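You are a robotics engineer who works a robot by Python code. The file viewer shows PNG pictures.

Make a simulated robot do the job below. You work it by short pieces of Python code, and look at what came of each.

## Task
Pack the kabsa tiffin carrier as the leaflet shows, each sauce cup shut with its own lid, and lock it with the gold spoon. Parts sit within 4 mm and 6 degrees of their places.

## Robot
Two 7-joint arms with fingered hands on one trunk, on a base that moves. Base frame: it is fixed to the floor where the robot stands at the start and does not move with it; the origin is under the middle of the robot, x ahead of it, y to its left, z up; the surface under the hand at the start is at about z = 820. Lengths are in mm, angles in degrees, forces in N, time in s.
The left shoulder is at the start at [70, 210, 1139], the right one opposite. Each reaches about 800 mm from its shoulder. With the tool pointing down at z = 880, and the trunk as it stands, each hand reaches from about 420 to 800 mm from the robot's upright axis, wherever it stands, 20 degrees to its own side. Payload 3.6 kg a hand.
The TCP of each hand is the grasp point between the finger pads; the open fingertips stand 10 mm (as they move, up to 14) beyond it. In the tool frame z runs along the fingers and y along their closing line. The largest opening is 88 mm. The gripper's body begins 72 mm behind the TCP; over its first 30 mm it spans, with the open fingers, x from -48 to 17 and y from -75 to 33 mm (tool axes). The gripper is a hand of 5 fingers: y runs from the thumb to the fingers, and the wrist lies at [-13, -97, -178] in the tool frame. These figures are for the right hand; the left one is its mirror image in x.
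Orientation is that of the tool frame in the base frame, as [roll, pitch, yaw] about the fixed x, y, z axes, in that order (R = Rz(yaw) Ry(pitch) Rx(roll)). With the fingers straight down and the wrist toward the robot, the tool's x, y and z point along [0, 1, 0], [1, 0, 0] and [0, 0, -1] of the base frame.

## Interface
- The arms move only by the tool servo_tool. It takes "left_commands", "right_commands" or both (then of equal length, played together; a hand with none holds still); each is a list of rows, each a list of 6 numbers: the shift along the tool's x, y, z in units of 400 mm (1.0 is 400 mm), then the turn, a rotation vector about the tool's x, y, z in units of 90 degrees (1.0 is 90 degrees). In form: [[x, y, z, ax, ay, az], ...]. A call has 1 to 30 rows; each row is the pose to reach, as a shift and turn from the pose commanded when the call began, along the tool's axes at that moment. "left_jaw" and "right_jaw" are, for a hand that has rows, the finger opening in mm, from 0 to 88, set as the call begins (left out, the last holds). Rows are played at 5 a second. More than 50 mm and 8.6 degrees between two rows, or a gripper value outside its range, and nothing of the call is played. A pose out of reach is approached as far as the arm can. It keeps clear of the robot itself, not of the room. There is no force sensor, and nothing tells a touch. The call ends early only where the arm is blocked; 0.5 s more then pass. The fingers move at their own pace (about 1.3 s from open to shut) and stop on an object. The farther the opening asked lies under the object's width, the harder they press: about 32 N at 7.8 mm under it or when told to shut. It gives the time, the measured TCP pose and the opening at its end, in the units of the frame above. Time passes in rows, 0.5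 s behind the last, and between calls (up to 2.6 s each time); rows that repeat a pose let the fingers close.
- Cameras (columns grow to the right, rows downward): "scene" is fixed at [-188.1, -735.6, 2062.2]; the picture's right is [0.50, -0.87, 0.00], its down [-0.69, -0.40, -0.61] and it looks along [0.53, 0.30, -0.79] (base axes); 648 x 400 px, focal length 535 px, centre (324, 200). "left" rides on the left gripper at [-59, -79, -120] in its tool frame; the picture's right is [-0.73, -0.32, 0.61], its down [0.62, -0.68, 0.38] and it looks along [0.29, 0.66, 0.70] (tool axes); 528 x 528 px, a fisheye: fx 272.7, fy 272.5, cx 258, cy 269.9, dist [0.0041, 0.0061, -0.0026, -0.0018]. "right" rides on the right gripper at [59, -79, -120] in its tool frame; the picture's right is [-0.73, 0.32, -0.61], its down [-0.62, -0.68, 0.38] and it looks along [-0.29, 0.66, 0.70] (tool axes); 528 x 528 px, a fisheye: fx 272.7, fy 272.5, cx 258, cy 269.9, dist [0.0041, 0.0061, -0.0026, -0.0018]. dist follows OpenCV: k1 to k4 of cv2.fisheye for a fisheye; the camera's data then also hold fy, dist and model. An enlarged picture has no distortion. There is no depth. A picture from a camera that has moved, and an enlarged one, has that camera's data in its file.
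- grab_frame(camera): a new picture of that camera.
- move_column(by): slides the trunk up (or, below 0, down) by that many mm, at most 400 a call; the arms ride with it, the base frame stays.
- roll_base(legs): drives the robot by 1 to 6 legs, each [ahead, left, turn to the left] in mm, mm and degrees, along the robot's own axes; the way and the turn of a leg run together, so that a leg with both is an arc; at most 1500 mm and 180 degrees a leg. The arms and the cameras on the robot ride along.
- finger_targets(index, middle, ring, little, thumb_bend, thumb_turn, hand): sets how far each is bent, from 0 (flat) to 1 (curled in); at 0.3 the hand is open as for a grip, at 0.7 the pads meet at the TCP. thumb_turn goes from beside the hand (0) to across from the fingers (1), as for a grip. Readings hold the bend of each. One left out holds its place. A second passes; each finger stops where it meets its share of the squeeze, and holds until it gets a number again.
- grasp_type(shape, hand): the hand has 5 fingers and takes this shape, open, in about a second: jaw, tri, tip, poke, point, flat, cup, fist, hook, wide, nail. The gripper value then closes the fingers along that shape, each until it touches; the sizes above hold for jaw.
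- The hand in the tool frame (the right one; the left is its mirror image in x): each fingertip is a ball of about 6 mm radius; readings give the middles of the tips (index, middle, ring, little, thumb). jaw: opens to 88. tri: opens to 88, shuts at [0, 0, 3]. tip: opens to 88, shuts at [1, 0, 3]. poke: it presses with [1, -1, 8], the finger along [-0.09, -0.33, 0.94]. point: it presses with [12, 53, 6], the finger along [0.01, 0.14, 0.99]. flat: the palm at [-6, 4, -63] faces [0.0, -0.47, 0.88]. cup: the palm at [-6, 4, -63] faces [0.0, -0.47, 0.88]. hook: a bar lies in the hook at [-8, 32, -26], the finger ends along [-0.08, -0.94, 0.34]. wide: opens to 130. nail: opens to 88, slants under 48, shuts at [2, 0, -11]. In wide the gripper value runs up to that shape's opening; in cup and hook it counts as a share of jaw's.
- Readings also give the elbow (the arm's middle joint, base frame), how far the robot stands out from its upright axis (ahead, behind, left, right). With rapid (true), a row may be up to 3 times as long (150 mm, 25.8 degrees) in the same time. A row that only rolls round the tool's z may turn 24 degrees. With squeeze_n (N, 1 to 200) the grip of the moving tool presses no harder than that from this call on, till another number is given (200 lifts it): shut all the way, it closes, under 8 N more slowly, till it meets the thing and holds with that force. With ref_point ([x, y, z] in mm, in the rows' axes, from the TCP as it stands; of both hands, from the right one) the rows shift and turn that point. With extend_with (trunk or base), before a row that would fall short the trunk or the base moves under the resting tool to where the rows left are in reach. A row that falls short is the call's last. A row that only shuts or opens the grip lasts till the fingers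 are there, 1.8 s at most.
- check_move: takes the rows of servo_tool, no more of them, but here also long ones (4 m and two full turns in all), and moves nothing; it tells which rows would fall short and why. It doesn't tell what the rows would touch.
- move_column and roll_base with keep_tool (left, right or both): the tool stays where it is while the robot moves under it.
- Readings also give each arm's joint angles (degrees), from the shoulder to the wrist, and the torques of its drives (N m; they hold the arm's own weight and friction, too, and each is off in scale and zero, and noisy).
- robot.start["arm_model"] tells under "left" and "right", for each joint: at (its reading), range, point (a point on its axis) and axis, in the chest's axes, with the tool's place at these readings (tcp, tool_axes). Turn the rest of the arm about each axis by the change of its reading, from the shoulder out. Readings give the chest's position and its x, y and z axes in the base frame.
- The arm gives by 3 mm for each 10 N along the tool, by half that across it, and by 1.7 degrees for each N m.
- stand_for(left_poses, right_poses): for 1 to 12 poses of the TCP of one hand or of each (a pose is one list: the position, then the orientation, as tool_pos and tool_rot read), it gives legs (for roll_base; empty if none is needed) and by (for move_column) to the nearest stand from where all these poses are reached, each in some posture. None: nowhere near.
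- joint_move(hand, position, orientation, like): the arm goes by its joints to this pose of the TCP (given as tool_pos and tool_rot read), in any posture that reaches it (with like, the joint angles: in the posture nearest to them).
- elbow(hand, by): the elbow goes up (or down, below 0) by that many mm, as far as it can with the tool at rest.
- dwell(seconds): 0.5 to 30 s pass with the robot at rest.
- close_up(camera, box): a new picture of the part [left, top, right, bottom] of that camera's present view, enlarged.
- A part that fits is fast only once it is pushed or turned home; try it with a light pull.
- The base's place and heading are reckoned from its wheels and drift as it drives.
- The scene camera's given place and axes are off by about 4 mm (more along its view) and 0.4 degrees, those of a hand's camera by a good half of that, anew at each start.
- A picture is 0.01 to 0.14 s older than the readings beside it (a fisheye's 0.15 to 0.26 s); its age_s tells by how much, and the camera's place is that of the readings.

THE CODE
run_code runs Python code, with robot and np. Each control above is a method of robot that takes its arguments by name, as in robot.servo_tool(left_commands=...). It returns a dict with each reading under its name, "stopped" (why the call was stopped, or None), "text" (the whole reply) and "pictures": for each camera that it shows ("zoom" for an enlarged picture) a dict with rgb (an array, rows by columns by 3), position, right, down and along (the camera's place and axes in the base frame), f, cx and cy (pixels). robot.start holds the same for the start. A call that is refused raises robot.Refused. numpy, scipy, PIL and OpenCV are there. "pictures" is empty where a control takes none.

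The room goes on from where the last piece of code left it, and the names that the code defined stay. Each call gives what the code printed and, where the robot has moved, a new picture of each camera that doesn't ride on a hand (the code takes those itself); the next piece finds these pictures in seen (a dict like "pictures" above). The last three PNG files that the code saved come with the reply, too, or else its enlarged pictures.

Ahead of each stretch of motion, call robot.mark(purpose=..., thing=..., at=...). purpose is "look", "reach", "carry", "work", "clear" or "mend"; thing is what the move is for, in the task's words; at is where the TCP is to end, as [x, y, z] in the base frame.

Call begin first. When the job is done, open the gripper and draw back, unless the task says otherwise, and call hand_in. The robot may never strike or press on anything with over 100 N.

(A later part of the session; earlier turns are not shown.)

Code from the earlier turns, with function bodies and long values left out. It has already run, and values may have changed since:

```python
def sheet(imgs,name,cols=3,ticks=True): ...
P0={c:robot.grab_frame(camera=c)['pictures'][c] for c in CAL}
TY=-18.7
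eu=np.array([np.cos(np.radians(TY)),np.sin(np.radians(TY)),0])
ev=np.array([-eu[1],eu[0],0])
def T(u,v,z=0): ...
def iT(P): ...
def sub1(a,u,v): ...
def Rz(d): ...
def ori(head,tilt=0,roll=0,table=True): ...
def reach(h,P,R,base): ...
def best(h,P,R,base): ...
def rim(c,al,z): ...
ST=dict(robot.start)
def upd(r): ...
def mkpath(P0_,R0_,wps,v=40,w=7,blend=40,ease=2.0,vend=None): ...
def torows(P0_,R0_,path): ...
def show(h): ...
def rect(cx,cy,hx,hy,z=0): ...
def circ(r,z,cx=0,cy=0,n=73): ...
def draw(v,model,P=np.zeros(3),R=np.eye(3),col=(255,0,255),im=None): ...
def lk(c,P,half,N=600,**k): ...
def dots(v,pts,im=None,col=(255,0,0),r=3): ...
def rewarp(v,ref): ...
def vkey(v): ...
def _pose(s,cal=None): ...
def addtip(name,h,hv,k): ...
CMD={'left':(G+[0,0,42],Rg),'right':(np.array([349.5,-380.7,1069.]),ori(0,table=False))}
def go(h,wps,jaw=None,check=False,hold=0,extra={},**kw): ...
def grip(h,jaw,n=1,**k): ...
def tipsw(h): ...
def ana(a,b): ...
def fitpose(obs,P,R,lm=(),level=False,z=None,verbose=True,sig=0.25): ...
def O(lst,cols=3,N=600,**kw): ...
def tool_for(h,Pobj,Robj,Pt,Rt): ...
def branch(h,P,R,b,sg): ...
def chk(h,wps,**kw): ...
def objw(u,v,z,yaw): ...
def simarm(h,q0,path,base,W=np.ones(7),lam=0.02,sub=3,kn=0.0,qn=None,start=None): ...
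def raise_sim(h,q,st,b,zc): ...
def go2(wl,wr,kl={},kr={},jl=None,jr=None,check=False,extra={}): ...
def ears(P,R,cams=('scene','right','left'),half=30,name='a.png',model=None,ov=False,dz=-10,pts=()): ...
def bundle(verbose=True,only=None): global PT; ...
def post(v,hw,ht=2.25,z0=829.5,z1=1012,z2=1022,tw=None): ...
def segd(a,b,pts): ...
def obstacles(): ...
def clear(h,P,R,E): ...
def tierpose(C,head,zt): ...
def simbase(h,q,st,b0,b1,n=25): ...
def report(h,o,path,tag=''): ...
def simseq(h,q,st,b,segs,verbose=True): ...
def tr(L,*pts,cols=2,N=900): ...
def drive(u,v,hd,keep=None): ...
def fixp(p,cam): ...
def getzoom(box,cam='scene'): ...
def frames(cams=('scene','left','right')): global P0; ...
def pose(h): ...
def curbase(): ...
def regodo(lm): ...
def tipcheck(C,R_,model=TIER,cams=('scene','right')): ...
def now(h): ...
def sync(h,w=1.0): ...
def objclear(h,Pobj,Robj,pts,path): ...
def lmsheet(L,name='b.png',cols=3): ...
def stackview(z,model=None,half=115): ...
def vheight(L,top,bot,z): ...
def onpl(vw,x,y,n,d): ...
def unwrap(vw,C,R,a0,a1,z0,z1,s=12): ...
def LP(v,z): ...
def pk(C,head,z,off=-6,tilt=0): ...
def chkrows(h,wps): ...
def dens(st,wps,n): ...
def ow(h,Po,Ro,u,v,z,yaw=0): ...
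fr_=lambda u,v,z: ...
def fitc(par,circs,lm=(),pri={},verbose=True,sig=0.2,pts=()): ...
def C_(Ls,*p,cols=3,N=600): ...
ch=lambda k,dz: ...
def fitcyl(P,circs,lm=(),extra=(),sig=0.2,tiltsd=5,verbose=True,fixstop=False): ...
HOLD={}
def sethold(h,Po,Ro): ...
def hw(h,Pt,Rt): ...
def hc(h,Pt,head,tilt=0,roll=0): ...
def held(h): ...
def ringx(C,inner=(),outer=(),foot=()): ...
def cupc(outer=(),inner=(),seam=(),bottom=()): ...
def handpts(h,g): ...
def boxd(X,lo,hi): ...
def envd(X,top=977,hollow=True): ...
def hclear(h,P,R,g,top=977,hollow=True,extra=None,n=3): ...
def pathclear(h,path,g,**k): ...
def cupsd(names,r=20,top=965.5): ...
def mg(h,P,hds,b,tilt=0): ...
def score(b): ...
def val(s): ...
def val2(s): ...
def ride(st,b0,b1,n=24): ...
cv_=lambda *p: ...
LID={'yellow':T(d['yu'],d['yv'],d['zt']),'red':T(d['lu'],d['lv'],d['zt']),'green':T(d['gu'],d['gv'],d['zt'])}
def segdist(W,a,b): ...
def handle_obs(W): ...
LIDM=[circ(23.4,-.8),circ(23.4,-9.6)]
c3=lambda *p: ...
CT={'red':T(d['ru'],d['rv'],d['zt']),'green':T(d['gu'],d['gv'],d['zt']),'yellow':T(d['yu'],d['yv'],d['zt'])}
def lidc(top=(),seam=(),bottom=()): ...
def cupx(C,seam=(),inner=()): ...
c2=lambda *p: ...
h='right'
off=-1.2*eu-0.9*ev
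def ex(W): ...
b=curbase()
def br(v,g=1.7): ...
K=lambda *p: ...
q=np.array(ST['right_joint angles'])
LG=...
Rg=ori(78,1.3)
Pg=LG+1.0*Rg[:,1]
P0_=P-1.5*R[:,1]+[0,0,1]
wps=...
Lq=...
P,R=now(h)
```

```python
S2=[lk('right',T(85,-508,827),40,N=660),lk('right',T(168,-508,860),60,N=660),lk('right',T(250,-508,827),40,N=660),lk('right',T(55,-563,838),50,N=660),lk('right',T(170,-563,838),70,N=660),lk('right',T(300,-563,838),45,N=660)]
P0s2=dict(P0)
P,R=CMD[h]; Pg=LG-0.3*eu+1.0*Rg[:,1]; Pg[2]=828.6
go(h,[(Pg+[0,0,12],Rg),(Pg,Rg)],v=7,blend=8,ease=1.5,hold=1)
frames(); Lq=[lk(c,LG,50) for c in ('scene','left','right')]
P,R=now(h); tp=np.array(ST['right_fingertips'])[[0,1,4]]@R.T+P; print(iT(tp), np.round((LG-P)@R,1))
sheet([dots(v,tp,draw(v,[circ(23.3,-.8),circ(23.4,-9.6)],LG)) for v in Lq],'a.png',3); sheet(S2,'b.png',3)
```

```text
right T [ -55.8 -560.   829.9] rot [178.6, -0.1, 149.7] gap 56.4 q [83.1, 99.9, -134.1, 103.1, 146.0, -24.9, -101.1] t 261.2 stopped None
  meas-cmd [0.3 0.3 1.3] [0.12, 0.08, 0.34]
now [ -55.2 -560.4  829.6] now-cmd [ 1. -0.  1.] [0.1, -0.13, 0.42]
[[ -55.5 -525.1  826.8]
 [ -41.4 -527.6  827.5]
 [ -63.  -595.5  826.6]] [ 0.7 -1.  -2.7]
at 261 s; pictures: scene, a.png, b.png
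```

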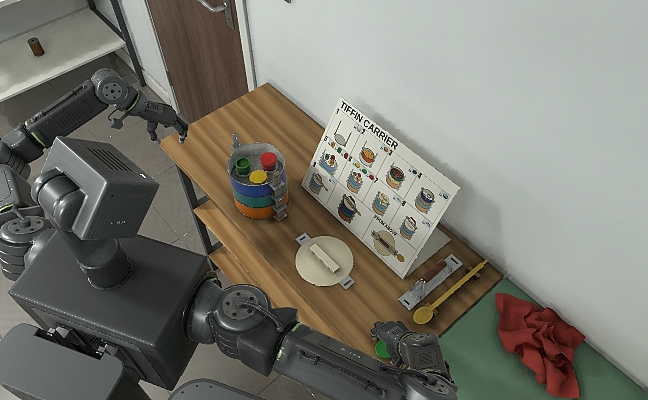

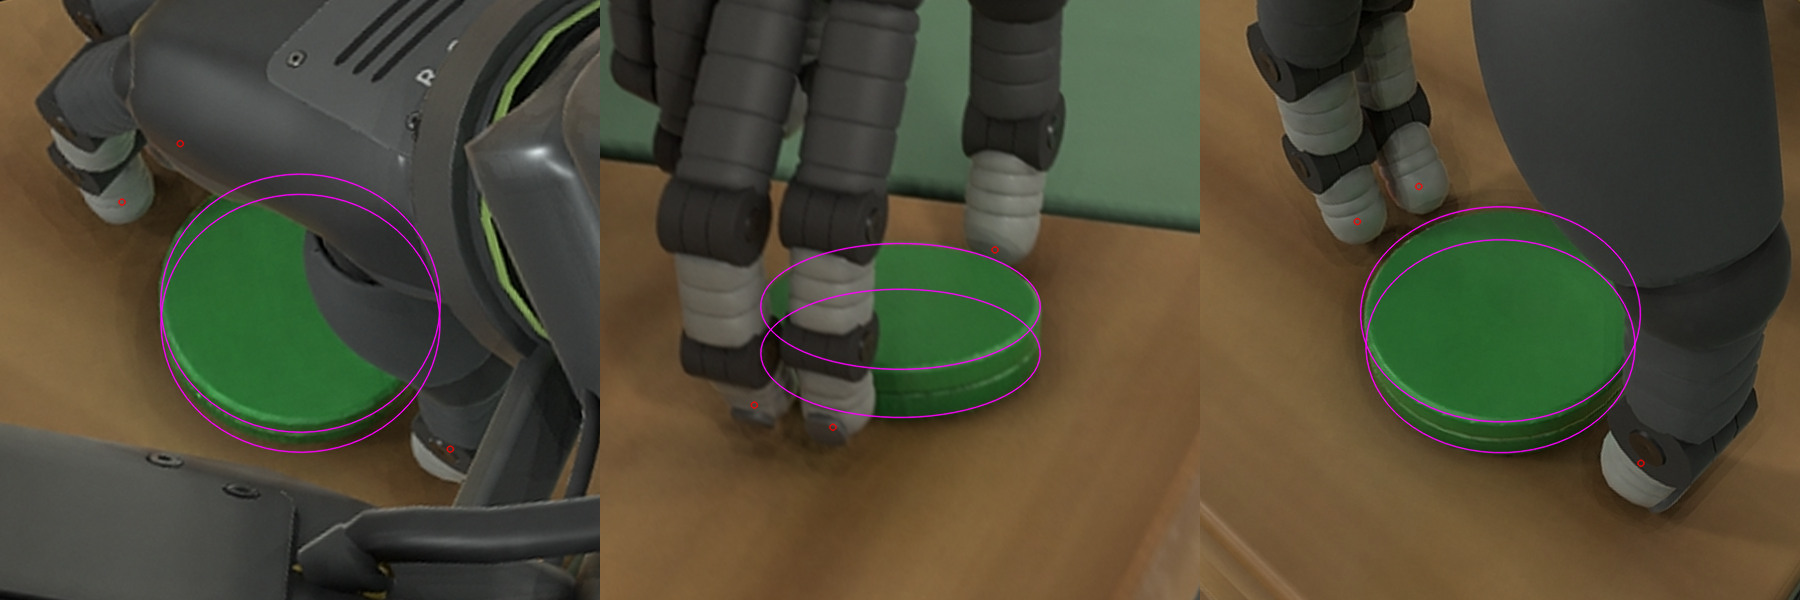

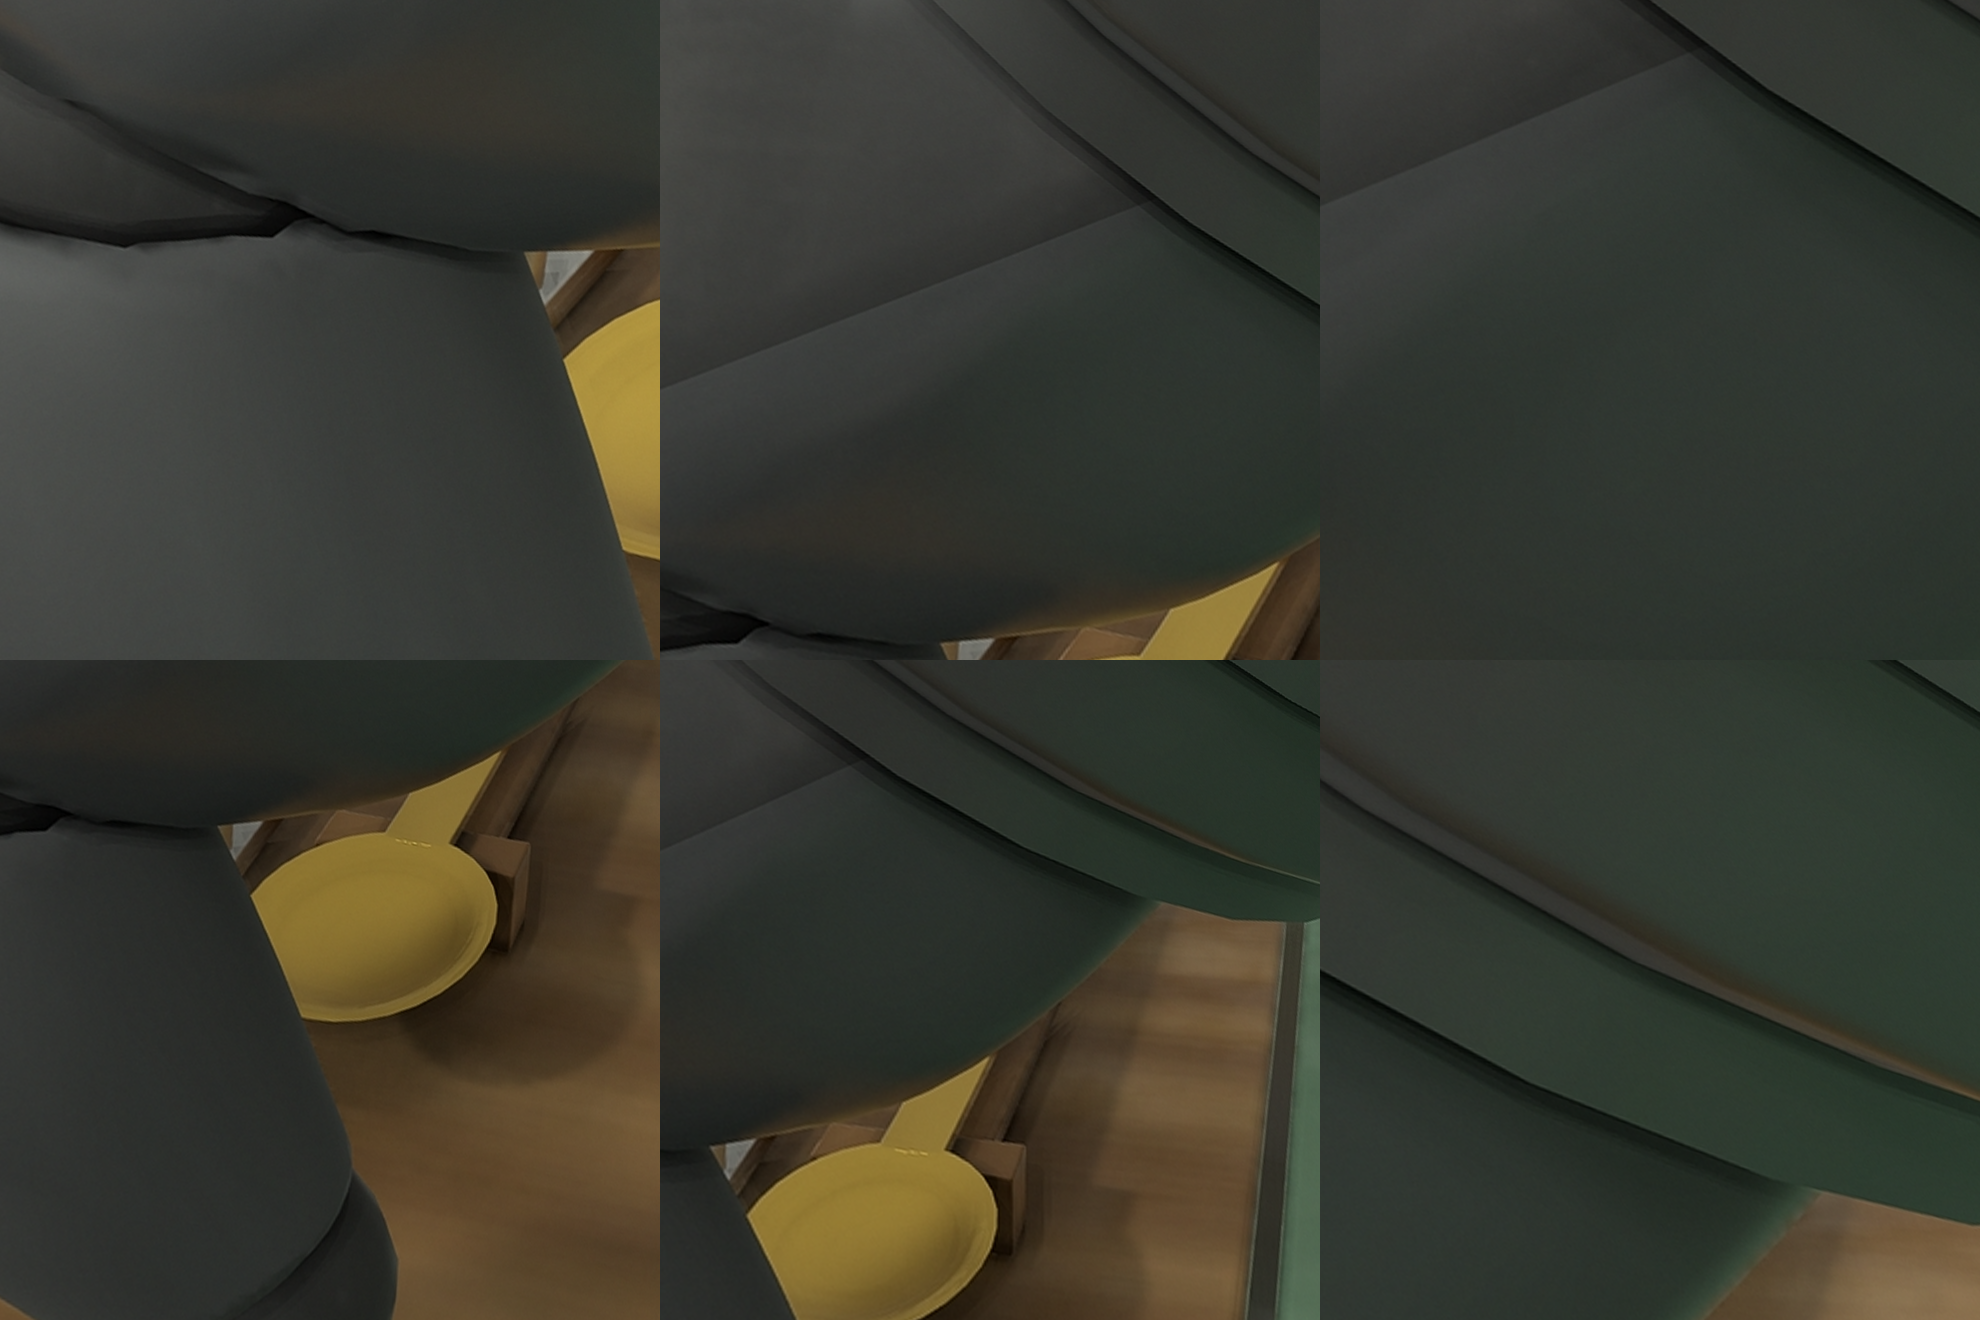

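```python
P,R=CMD[h]
go(h,[(P-[0,0,0.4],R)],jaw=0,v=1,ease=1,hold=3,extra=dict(squeeze_n=14)); print(ST['right_fingertips'])
robot.mark(purpose='carry',thing='green lid',at=(CT['green']+[0,0,5]).tolist())
P,R=CMD[h]; go(h,[(P+[0,0,24],R)],v=8,ease=1.5,hold=1)
frames(); P,R=now(h); Lq=[lk(c,P,40,N=660) for c in ('scene','left','right')]; sheet([br(v,1.5) for v in Lq],'a.png',3); print(ST['right_fingertips'])
```

```text
right T [ -56.6 -562.1  830.4] rot [179.0, 0.1, 149.2] gap 37.6 q [82.4, 100.0, -133.4, 103.5, 145.1, -24.4, -99.9] t 263.6 stopped None
  meas-cmd [-0.5 -1.7  2.2] [-0.31, -0.04, -0.16]
[[7.7, 18.5, 2.7], [-7.8, 19.8, 2.5], [-20.8, -5.5, -52.9], [-30.1, -6.5, -58.2], [-1.2, -33.3, 2.7]]
right T [ -56.  -560.8  852.9] rot [178.7, 0.0, 149.2] gap 36.7 q [78.8, 103.8, -126.0, 106.9, 138.1, -27.0, -92.8] t 265.0 stopped None
  meas-cmd [ 0.2 -0.4  0.7] [0.0, -0.0, -0.16]
now [ -58.4 -561.4  852.7] now-cmd [-2.2 -1.   0.5] [0.11, -0.03, -0.2]
[[7.2, 20.1, 2.7], [-8.9, 21.0, 3.5], [-20.9, -4.4, -54.8], [-31.0, -4.4, -59.1], [0.0, -31.9, 2.4]]
at 265 s; pictures: scene, a.png
```

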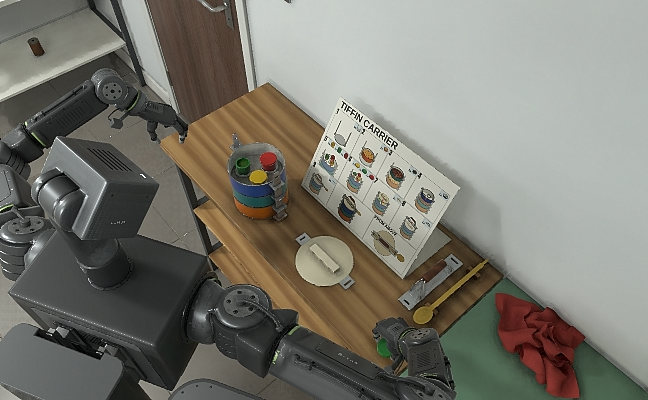

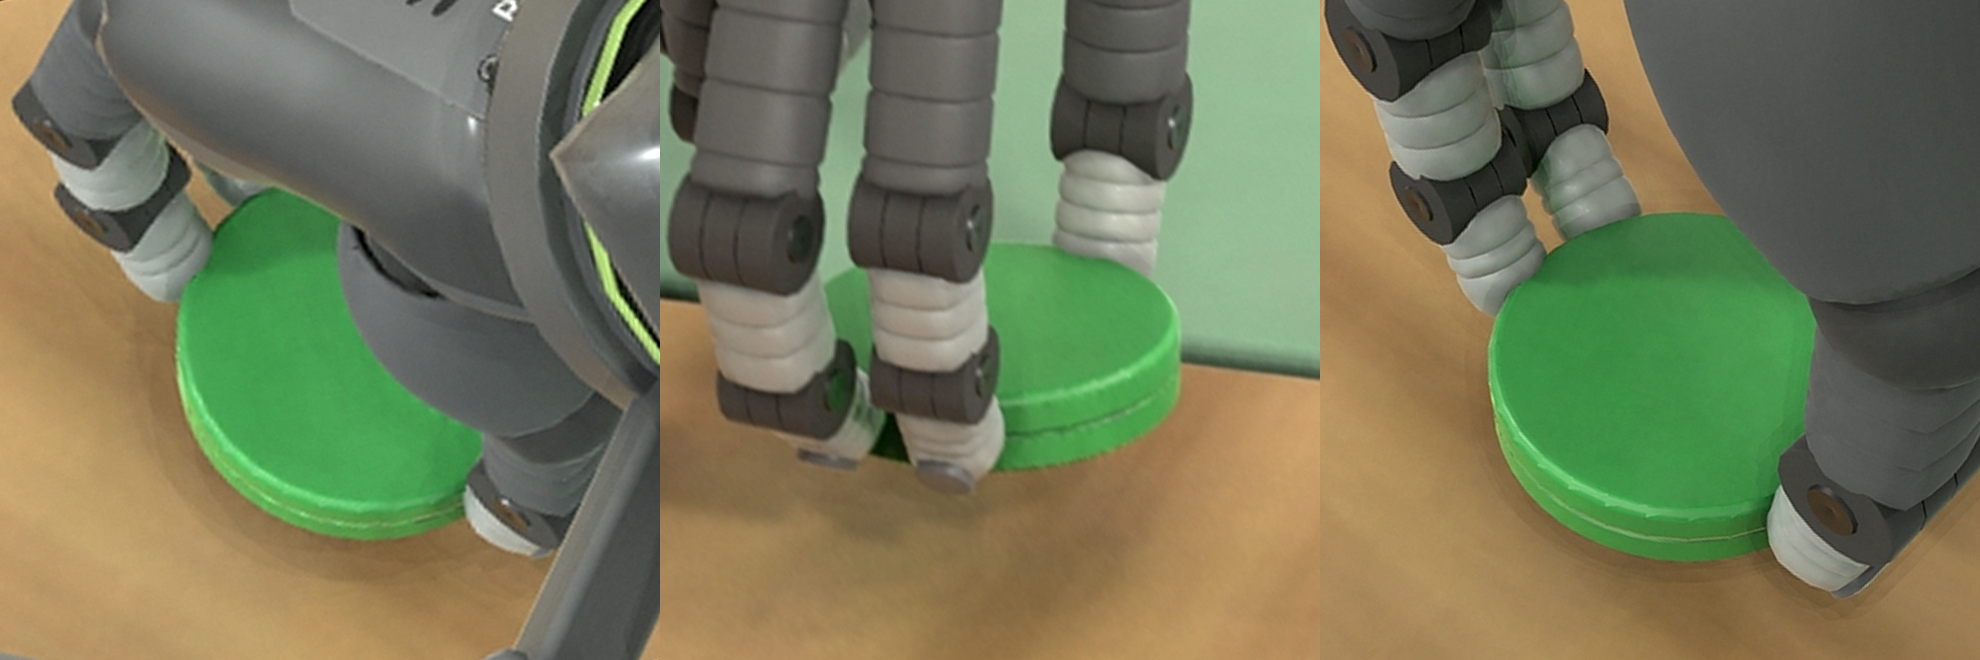

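```python
p_,r_=fitcyl(P-5*R[:,1],lidc(top=K((176,345),(230,215),(270,189),(1180,320),(1150,279),(1010,243),(1100,258),(1488,360),(1680,212),(1570,240),(1505,302)),
 seam=K((360,524),(260,490),(440,514),(1020,434),(1120,412),(1165,385),(1690,540),(1580,511),(1520,455),(1750,532)),
 bottom=K((360,539),(260,508),(440,531),(1020,470),(1120,447),(1165,415),(1690,560),(1580,533),(1520,480),(1750,552))))
print(np.round((p_-P)@R,1),np.round(r_[:,2]@R,3))
sheet([draw(v,LIDM,p_,r_) for v in Lq],'a.png',3)
sync(h,0.4); P,R=CMD[h]
HOLD[h]=(np.array([-0.8,-4.8,-1.2]),R.T@r_)
Ph,Rh=hc(h,CT['green']+[0,0,17],22)
car=[(P+[0,0,45]+10*eu,R),(T(15,-330,990),ori(68,0)),(T(15,-140,1052),ori(52,0)),(T(-10,0,1046),ori(27,0)),(Ph+[0,0,28],Rh),(Ph,Rh)]
bl=[40,60,60,40,18]; path=mkpath(P,R,car,v=15,blend=bl)
print(pathclear(h,path,44,extra=cupsd(['red','yellow'],r=23.4,top=970)))
lidp=np.array([iT(p+r@HOLD[h][0]) for p,r in path]); pts=np.concatenate([lidp+c for c in circ(23.4,-9.6,n=24)]); print({k:round(float(v.min()),1) for k,v in envd(pts).items()})
print(chk(h,car,v=30,blend=bl))
```

```text
top [ -56.5 -566.2  854.6] tilt about u,v [0.1 1.2] sd [0.42, 0.17, 1.06, 0.31, 0.55] 
 res [0.4, 0.0, -0.4, 0.1, -0.0, 0.1, -0.1, 0.3, 0.1, -0.0, 0.0, -0.2, -0.3, -0.1, -0.1, 0.0, 0.1, 0.2, 0.0, -0.4, 0.1, -0.2, 0.0, 0.2, 0.1, 0.0, -0.3, 0.0, 0.1, 0.0, -0.0] [('left', [-0.3, -0.41, -0.25, 0.08, 0.0, -0.09]), ('right', [1.59, -0.04, 1.28, 0.0, 0.04, -0.02])]
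[-2.9 -4.2 -2.1] [-0.  0. -1.]
now [ -58.4 -561.4  852.7] now-cmd [-2.2 -1.   0.5] [0.11, -0.03, -0.2]
[('tier', (10.1, 'idx', 50)), ('ears', (14.2, 'idx', 50)), ('npost', (19.1, 'idx', 50)), ('wpost', (19.2, 'thumb', 38))]
{'tier': 9.0, 'ears': 16.2, 'npost': 31.0, 'wpost': 18.3, 'leaf': 144.6, 'wall': 298.0}
every row is in reach
at 265 s; pictures: scene, a.png
```

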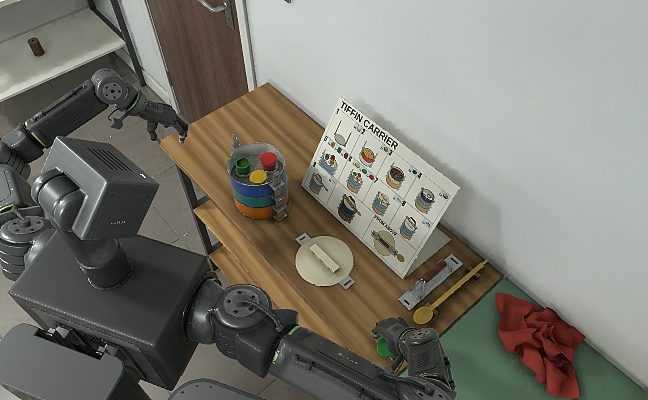

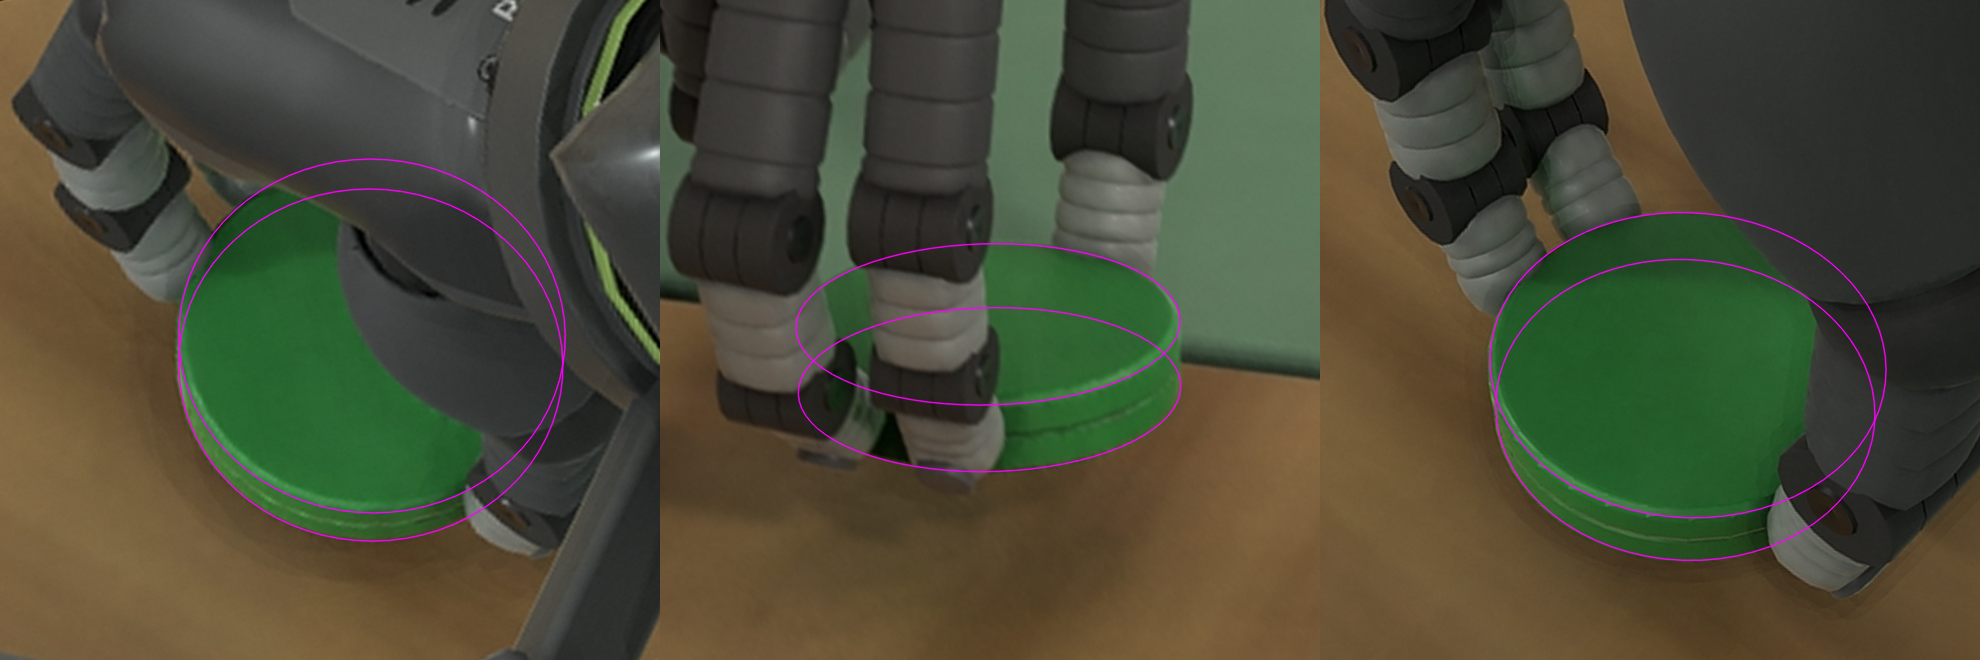

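```python
go(h,car,v=34,w=6,blend=bl,ease=4,hold=1)
frames(); P,R=now(h); Lq=[lk(c,CT['green']+[0,0,3],36,N=660) for c in ('scene','left','right')]; sheet([br(v) for v in Lq],'a.png',3); print(ST['right_fingertips'])
```

```text
right T [-20.1  40.4 981.5] rot [178.6, 1.2, 93.3] gap 36.3 q [87.1, -1.0, -104.0, 68.3, 52.5, -71.7, 88.1] t 271.3 stopped None
  meas-cmd [-1.8 -1.   0.7] [-0.04, 0.07, -0.04]
now [-20.1  41.3 981. ] now-cmd [-1.8 -0.1  0.1] [0.11, 0.13, -0.01]
[[7.5, 18.8, 3.8], [-6.7, 21.3, 4.2], [-20.9, -4.4, -54.8], [-31.0, -4.4, -59.1], [0.0, -31.9, 2.4]]
at 271 s; pictures: scene, a.png
```

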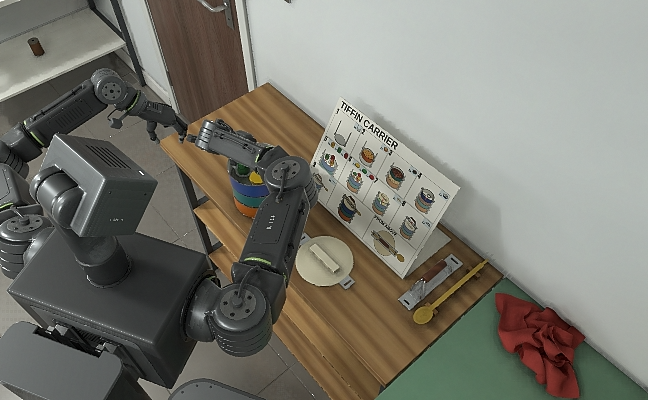

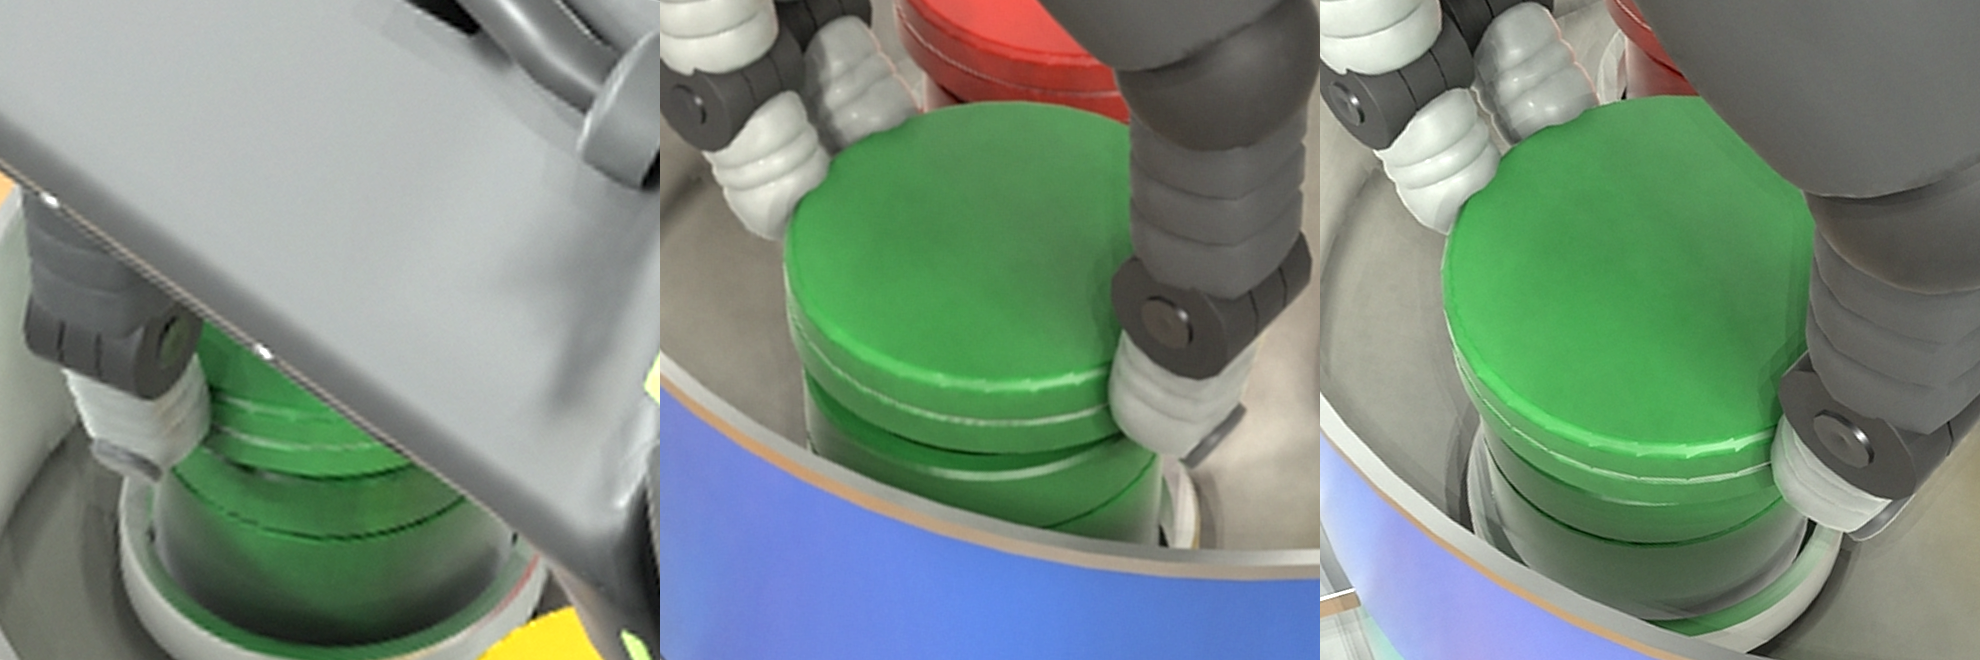

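```python
p_,r_=fitcyl(CT['green']+[0,0,17],lidc(top=K((784,250),(990,101),(920,113),(1100,116),(800,198),(1442,275),(1670,96),(1590,109),(1465,203),(1510,152)),
 seam=K((215,428),(260,443),(320,450),(370,448),(1000,422),(880,397),(820,352),(1080,413),(1650,479),(1540,450),(1480,397),(1740,471)),
 bottom=K((230,462),(320,476),(390,471),(1000,454),(880,430),(820,388),(1080,446),(1650,503),(1540,474),(1740,495))),
 extra=cupx(CT['green'],seam=K((200,499),(260,528),(330,538),(420,524),(465,500),(1060,523),(1120,494),(1150,462),(1650,542),(1550,515),(1500,468),(1740,528),(1780,502))))
print(Rz(-TY)@(p_-CT['green']),np.round((p_-P)@R,1))
sheet([draw(v,[circ(20,-8.8),circ(20,-.5)],CT['green'],col=(0,255,255),im=draw(v,LIDM,p_,r_,im=br(v))) for v in Lq],'a.png',3)
```

```text
top [-23.5  37.6 981.1] tilt about u,v [-1.5 -1.1] sd [0.29, 0.13, 0.31, 0.48, 0.37] 
 res [0.1, 0.1, 0.1, -0.1, -0.1, 0.0, 0.1, 0.0, -0.2, -0.2, -0.0, 0.0, 0.0, 0.2, -0.1, -0.1, -0.3, -0.0, -0.1, 0.2, -0.0, -0.1, -0.0, -0.3, 0.0, -0.1, 0.1, 0.2, 0.1, -0.1, 0.4, -0.0, 0.0, -0.1, -0.1, 0.3, 0.5, 0.2, 0.1, -0.1, -0.3, -0.1, 0.1, 0.1, 0.1] [('left', [0.28, 0.22, 0.35, -0.02, 0.04, -0.01]), ('right', [-0.08, -0.46, -0.13, 0.03, -0.01, 0.02])]
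[-1.  -1.2 16.2] [-2.1 -4.5 -0.2]
at 271 s; pictures: a.png
```

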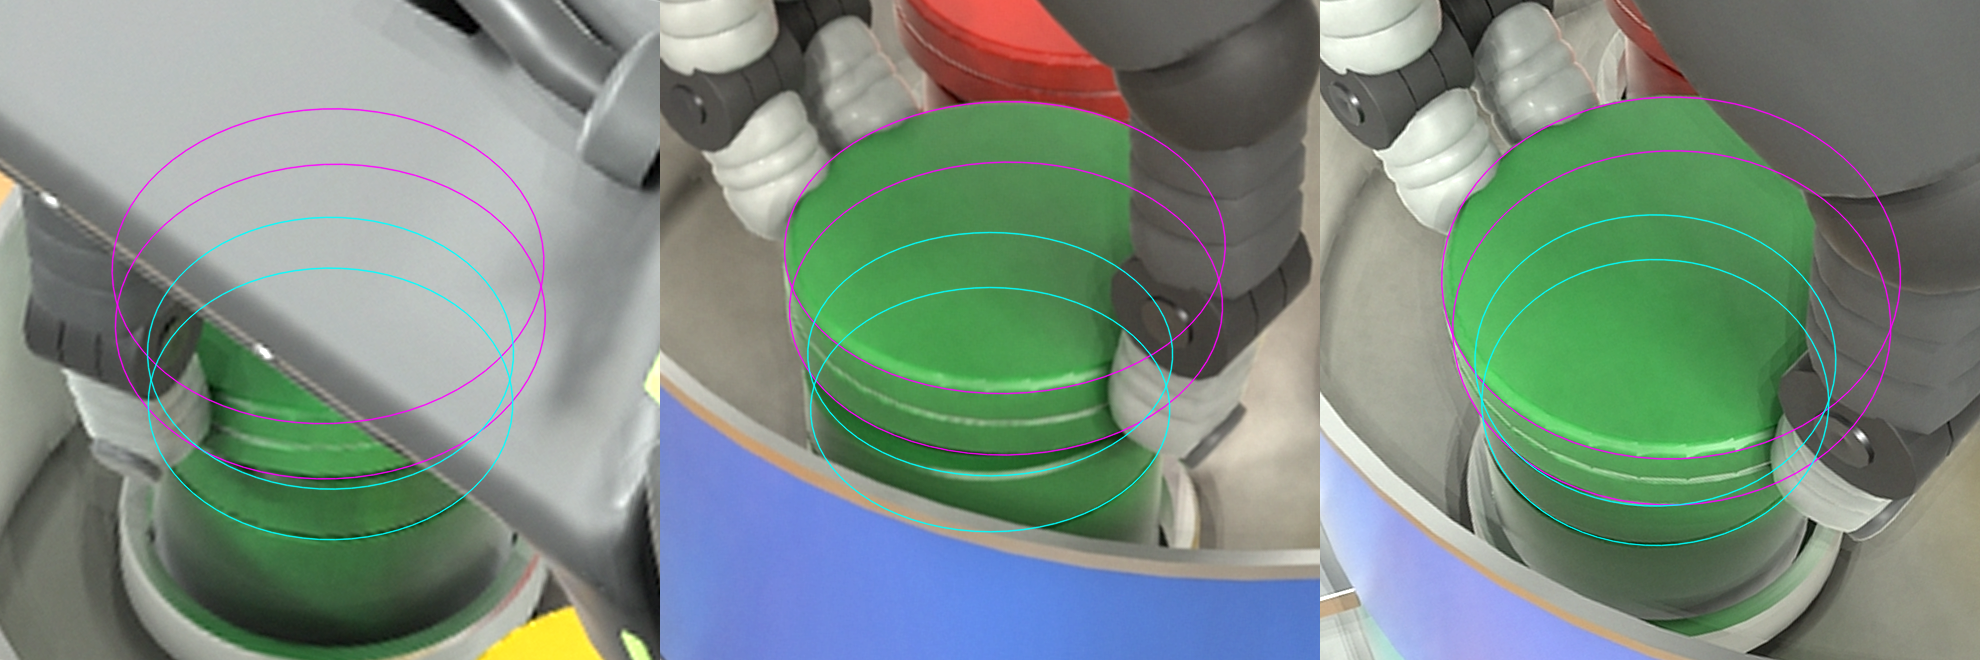

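```python
p_,r_=fitcyl(CT['green']+[0,0,17],lidc(top=K((784,250),(990,101),(920,113),(1100,116),(800,198),(1442,275),(1670,96),(1590,109),(1465,203),(1510,152)),
 seam=K((215,428),(260,443),(320,450),(370,448),(1000,422),(880,397),(820,352),(1080,413),(1650,479),(1540,450),(1480,397),(1740,471)),
 bottom=K((230,462),(320,476),(390,471),(1000,454),(880,430),(820,388),(1080,446),(1650,503),(1540,474),(1740,495))),
 extra=cupx(CT['green'],seam=K((200,499),(260,528),(330,538),(420,524),(465,500),(1060,523),(1120,494),(1150,462),(806,412),(1164,412),(806,410),(1164,410),(1650,542),(1550,515),(1500,468),(1740,528),(1780,502)))+[(CT['green']-[0,0,0.6],19.8,K((900,459),(990,473),(1080,460)))])
print(Rz(-TY)@(p_-CT['green']),np.round((p_-P)@R,1))
```

```text
top [-23.7  37.4 981.4] tilt about u,v [-1.5 -1. ] sd [0.23, 0.12, 0.23, 0.46, 0.35] 
 res [0.0, 0.1, 0.1, -0.0, -0.2, 0.1, 0.1, 0.0, -0.1, -0.1, -0.1, 0.0, 0.1, 0.3, -0.0, -0.1, -0.4, 0.0, -0.1, 0.2, 0.1, -0.1, -0.1, -0.3, 0.0, -0.0, 0.1, 0.1, 0.1, -0.1, 0.4, -0.1, 0.0, -0.1, -0.1, 0.3, 0.5, 0.2, 0.2, 0.1, 0.1, -0.2, 0.1, -0.2, -0.3, -0.2, -0.0, 0.2, 0.1, -0.2, -0.3, 0.2] [('left', [0.27, 0.21, 0.2, 0.03, 0.07, -0.06]), ('right', [-0.04, -0.29, -0.1, 0.04, -0.01, 0.03])]
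[-1.3 -1.4 16.5] [-2.2 -4.8 -0.6]
at 271 s; pictures: none, as the robot has not moved
```

```python
sethold(h,p_,r_)
Ph,Rh=hc(h,CT['green']+[0,0,12]-0.2*eu-0.2*ev,22)
go(h,[(Ph,Rh)],jaw=0,v=2,w=1,ease=1,hold=1,extra=dict(squeeze_n=28))
frames(); P,R=now(h); Lq=[lk(c,CT['green']+[0,0,-1],31,N=660) for c in ('scene','left','right')]; sheet([br(v) for v in Lq],'a.png',3); print(ST['right_fingertips'])
```

```text
in tool [-1.6 -6.5 -0.7] axis [ 0.  0. -1.]
right T [-18.4  42.5 975.5] rot [179.1, -0.5, 93.2] gap 32.5 q [86.2, -0.5, -103.5, 67.9, 52.1, -70.1, 88.3] t 272.5 stopped None
  meas-cmd [-1.1 -0.2 -0.9] [-0.18, 0.2, -0.16]
now [-19.7  43.3 975.8] now-cmd [-2.4  0.7 -0.6] [-0.11, 0.09, -0.01]
[[7.8, 18.1, 3.5], [-7.0, 20.9, 2.9], [-20.9, -4.4, -54.8], [-31.0, -4.4, -59.1], [-1.4, -31.3, 2.5]]
at 273 s; pictures: scene, a.png
```

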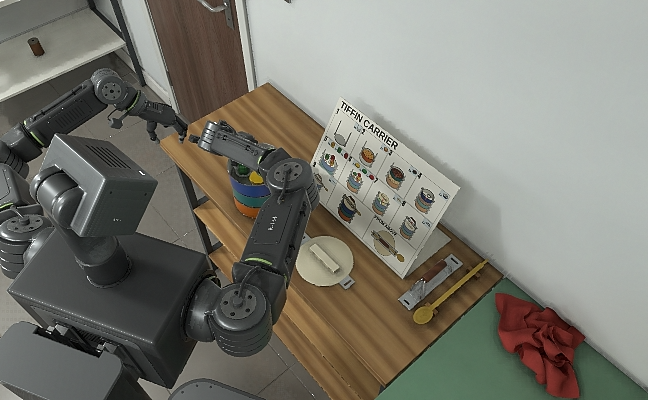

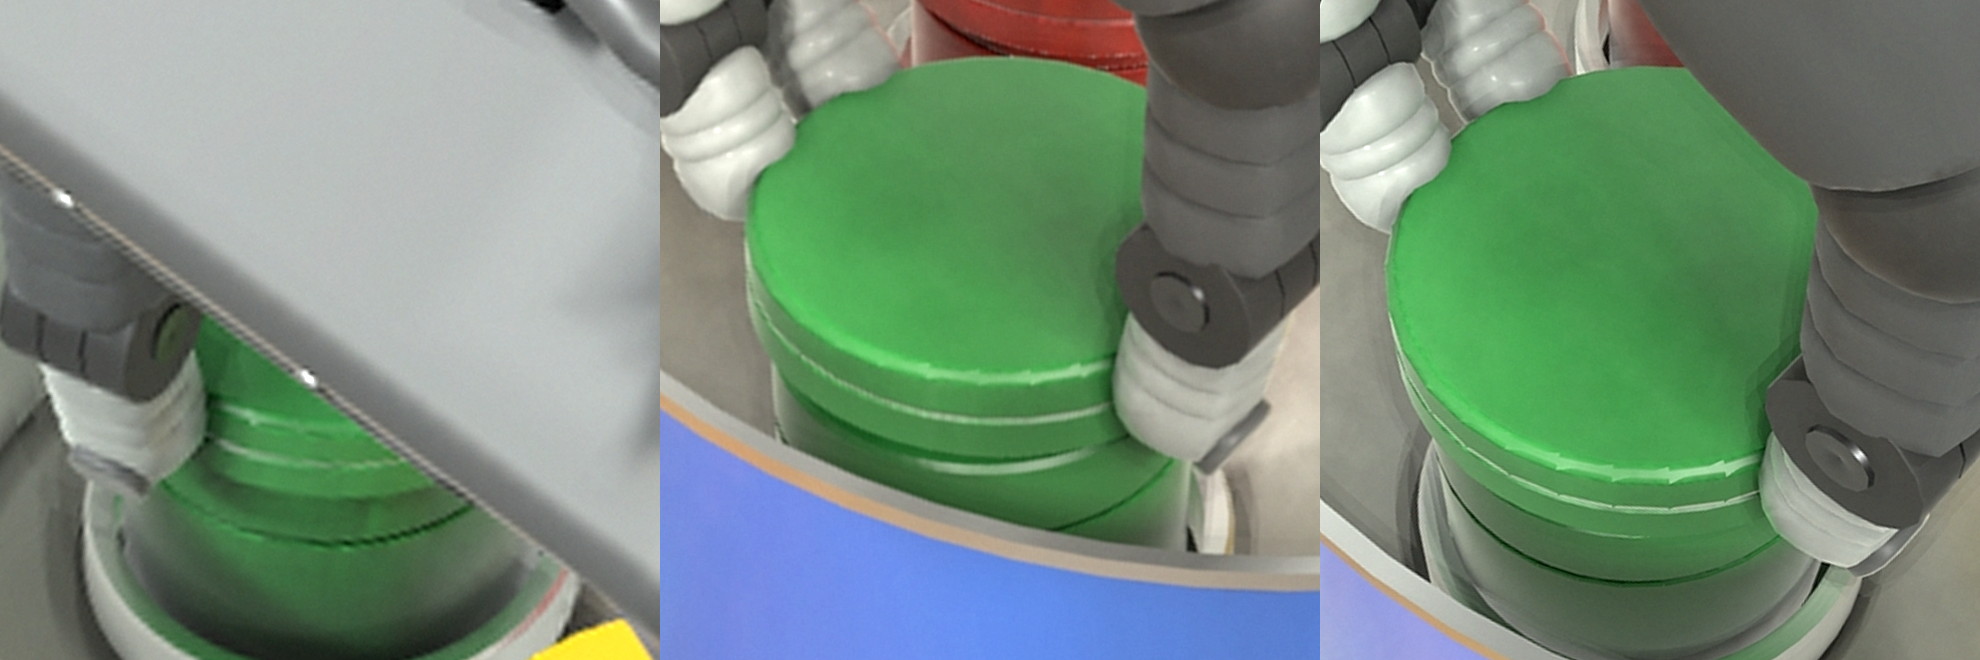

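```python
p_,r_=fitcyl(CT['green']+[0,0,13],lidc(top=K((745,235),(1000,56),(910,69),(1130,80),(760,178),(815,110),(1385,275),(1660,66),(1570,78),(1410,195),(1470,123)),
 seam=K((215,441),(270,459),(340,467),(390,463),(1000,420),(870,396),(790,340),(1090,410),(1660,509),(1530,482),(1440,413),(1750,496)),
 bottom=K((230,481),(330,500),(400,494),(1000,458),(870,433),(800,389),(1090,447),(1660,538),(1530,511),(1750,525))),
 extra=cupx(CT['green'],seam=K((180,497),(250,534),(340,545),(420,531),(465,510),(1070,525),(1130,498),(1170,463),(774,395),(1192,398),(1650,582),(1540,558),(1470,501),(1740,563),(1770,545)))+[(CT['green']-[0,0,0.6],19.8,K((930,464),(990,468),(1080,455)))])
print(Rz(-TY)@(p_-CT['green']),np.round((p_-P)@R,1))
sheet([draw(v,[circ(20,-8.8),circ(20,-.5)],CT['green'],col=(0,255,255),im=draw(v,LIDM,p_,r_,im=br(v))) for v in Lq],'a.png',3)
```

```text
top [-22.   37.  977.7] tilt about u,v [0.5 0.2] sd [0.23, 0.12, 0.23, 0.42, 0.33] 
 res [0.4, 0.2, -0.1, 0.1, -0.3, -0.1, 0.5, -0.1, -0.1, 0.0, 0.1, 0.1, 0.1, 0.0, -0.1, 0.0, 0.1, -0.3, -0.0, -0.1, -0.0, -0.2, -0.1, 0.2, 0.1, -0.1, 0.0, 0.0, -0.1, -0.1, -0.0, 0.1, 0.0, -0.1, 0.1, 0.0, 0.1, 0.1, 0.1, 0.1, 0.1, 0.1, -0.3, 0.1, -0.1, -0.3, 0.3, 0.1, -0.0, -0.1, 0.0] [('left', [0.35, -0.03, 0.13, 0.01, 0.04, -0.01]), ('right', [1.7, 0.49, 1.19, 0.02, 0.09, -0.0])]
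[ 0.5 -1.8 12.8] [-4.9 -4.5 -2. ]
at 273 s; pictures: a.png
```

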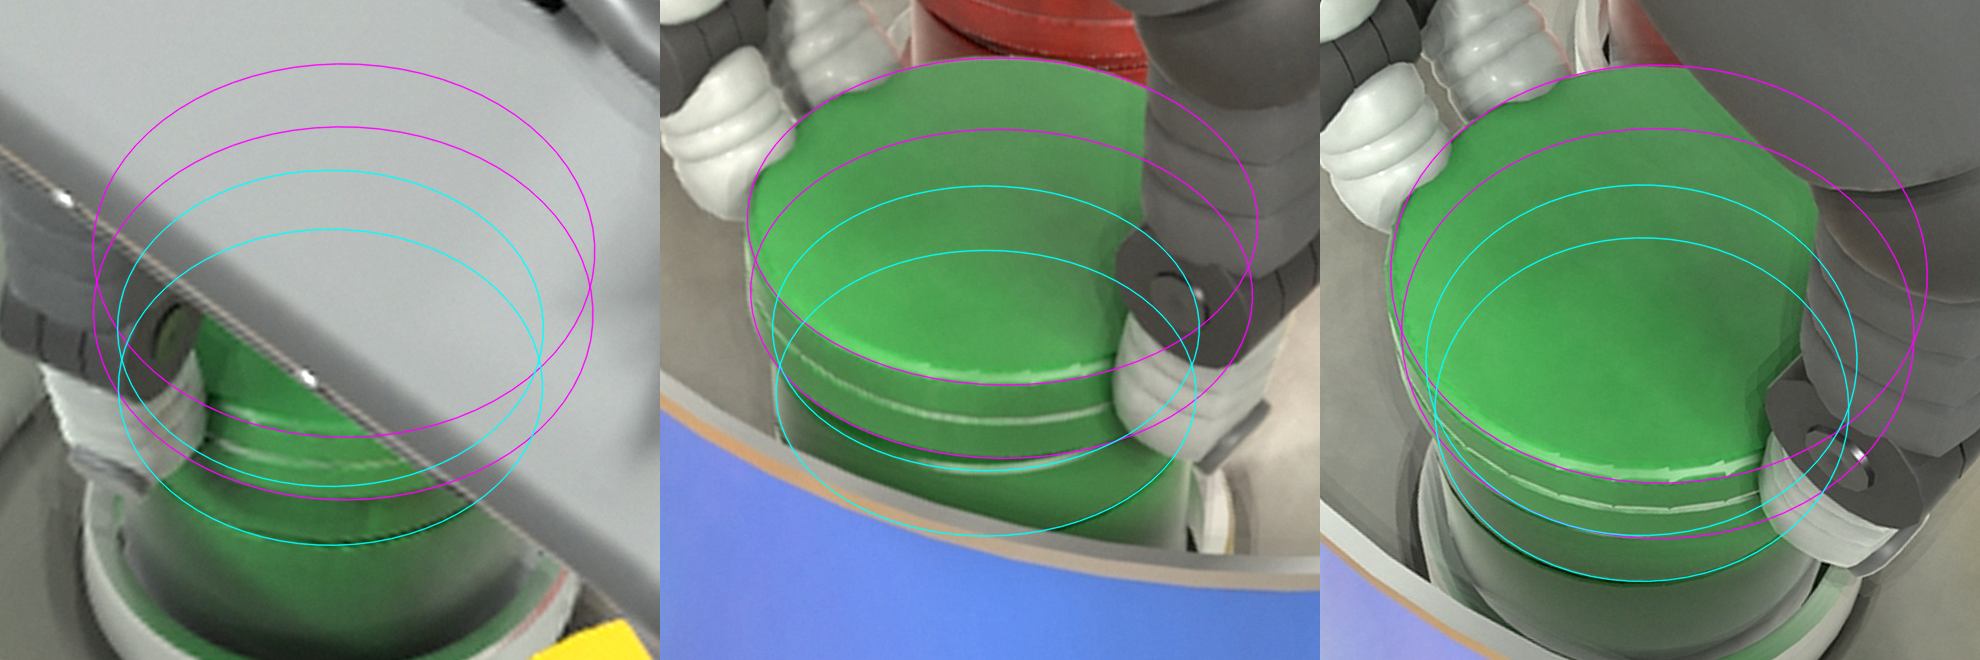

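```python
P,R=CMD[h]
go(h,[(P-0.4*eu+1.6*ev-[0,0,2.2],R)],v=1,ease=1,hold=1)
frames(); P,R=now(h); Lq=[lk(c,CT['green']+[0,0,-1],31,N=660) for c in ('scene','left','right')]; sheet([br(v) for v in Lq],'a.png',3); print(ST['right_fingertips'])
```

```text
right T [-18.3  44.2 973.8] rot [179.1, -0.5, 93.2] gap 32.4 q [86.0, -0.7, -103.6, 67.5, 52.0, -69.9, 88.2] t 273.8 stopped None
  meas-cmd [-0.7 -0.  -0.4] [-0.18, 0.2, -0.16]
now [-18.3  44.2 974.6] now-cmd [-0.7 -0.1  0.4] [-0.15, 0.17, -0.02]
[[7.8, 18.1, 3.5], [-7.0, 20.9, 2.9], [-20.9, -4.4, -54.8], [-31.0, -4.4, -59.1], [-1.4, -31.3, 2.5]]
at 274 s; pictures: scene, a.png
```

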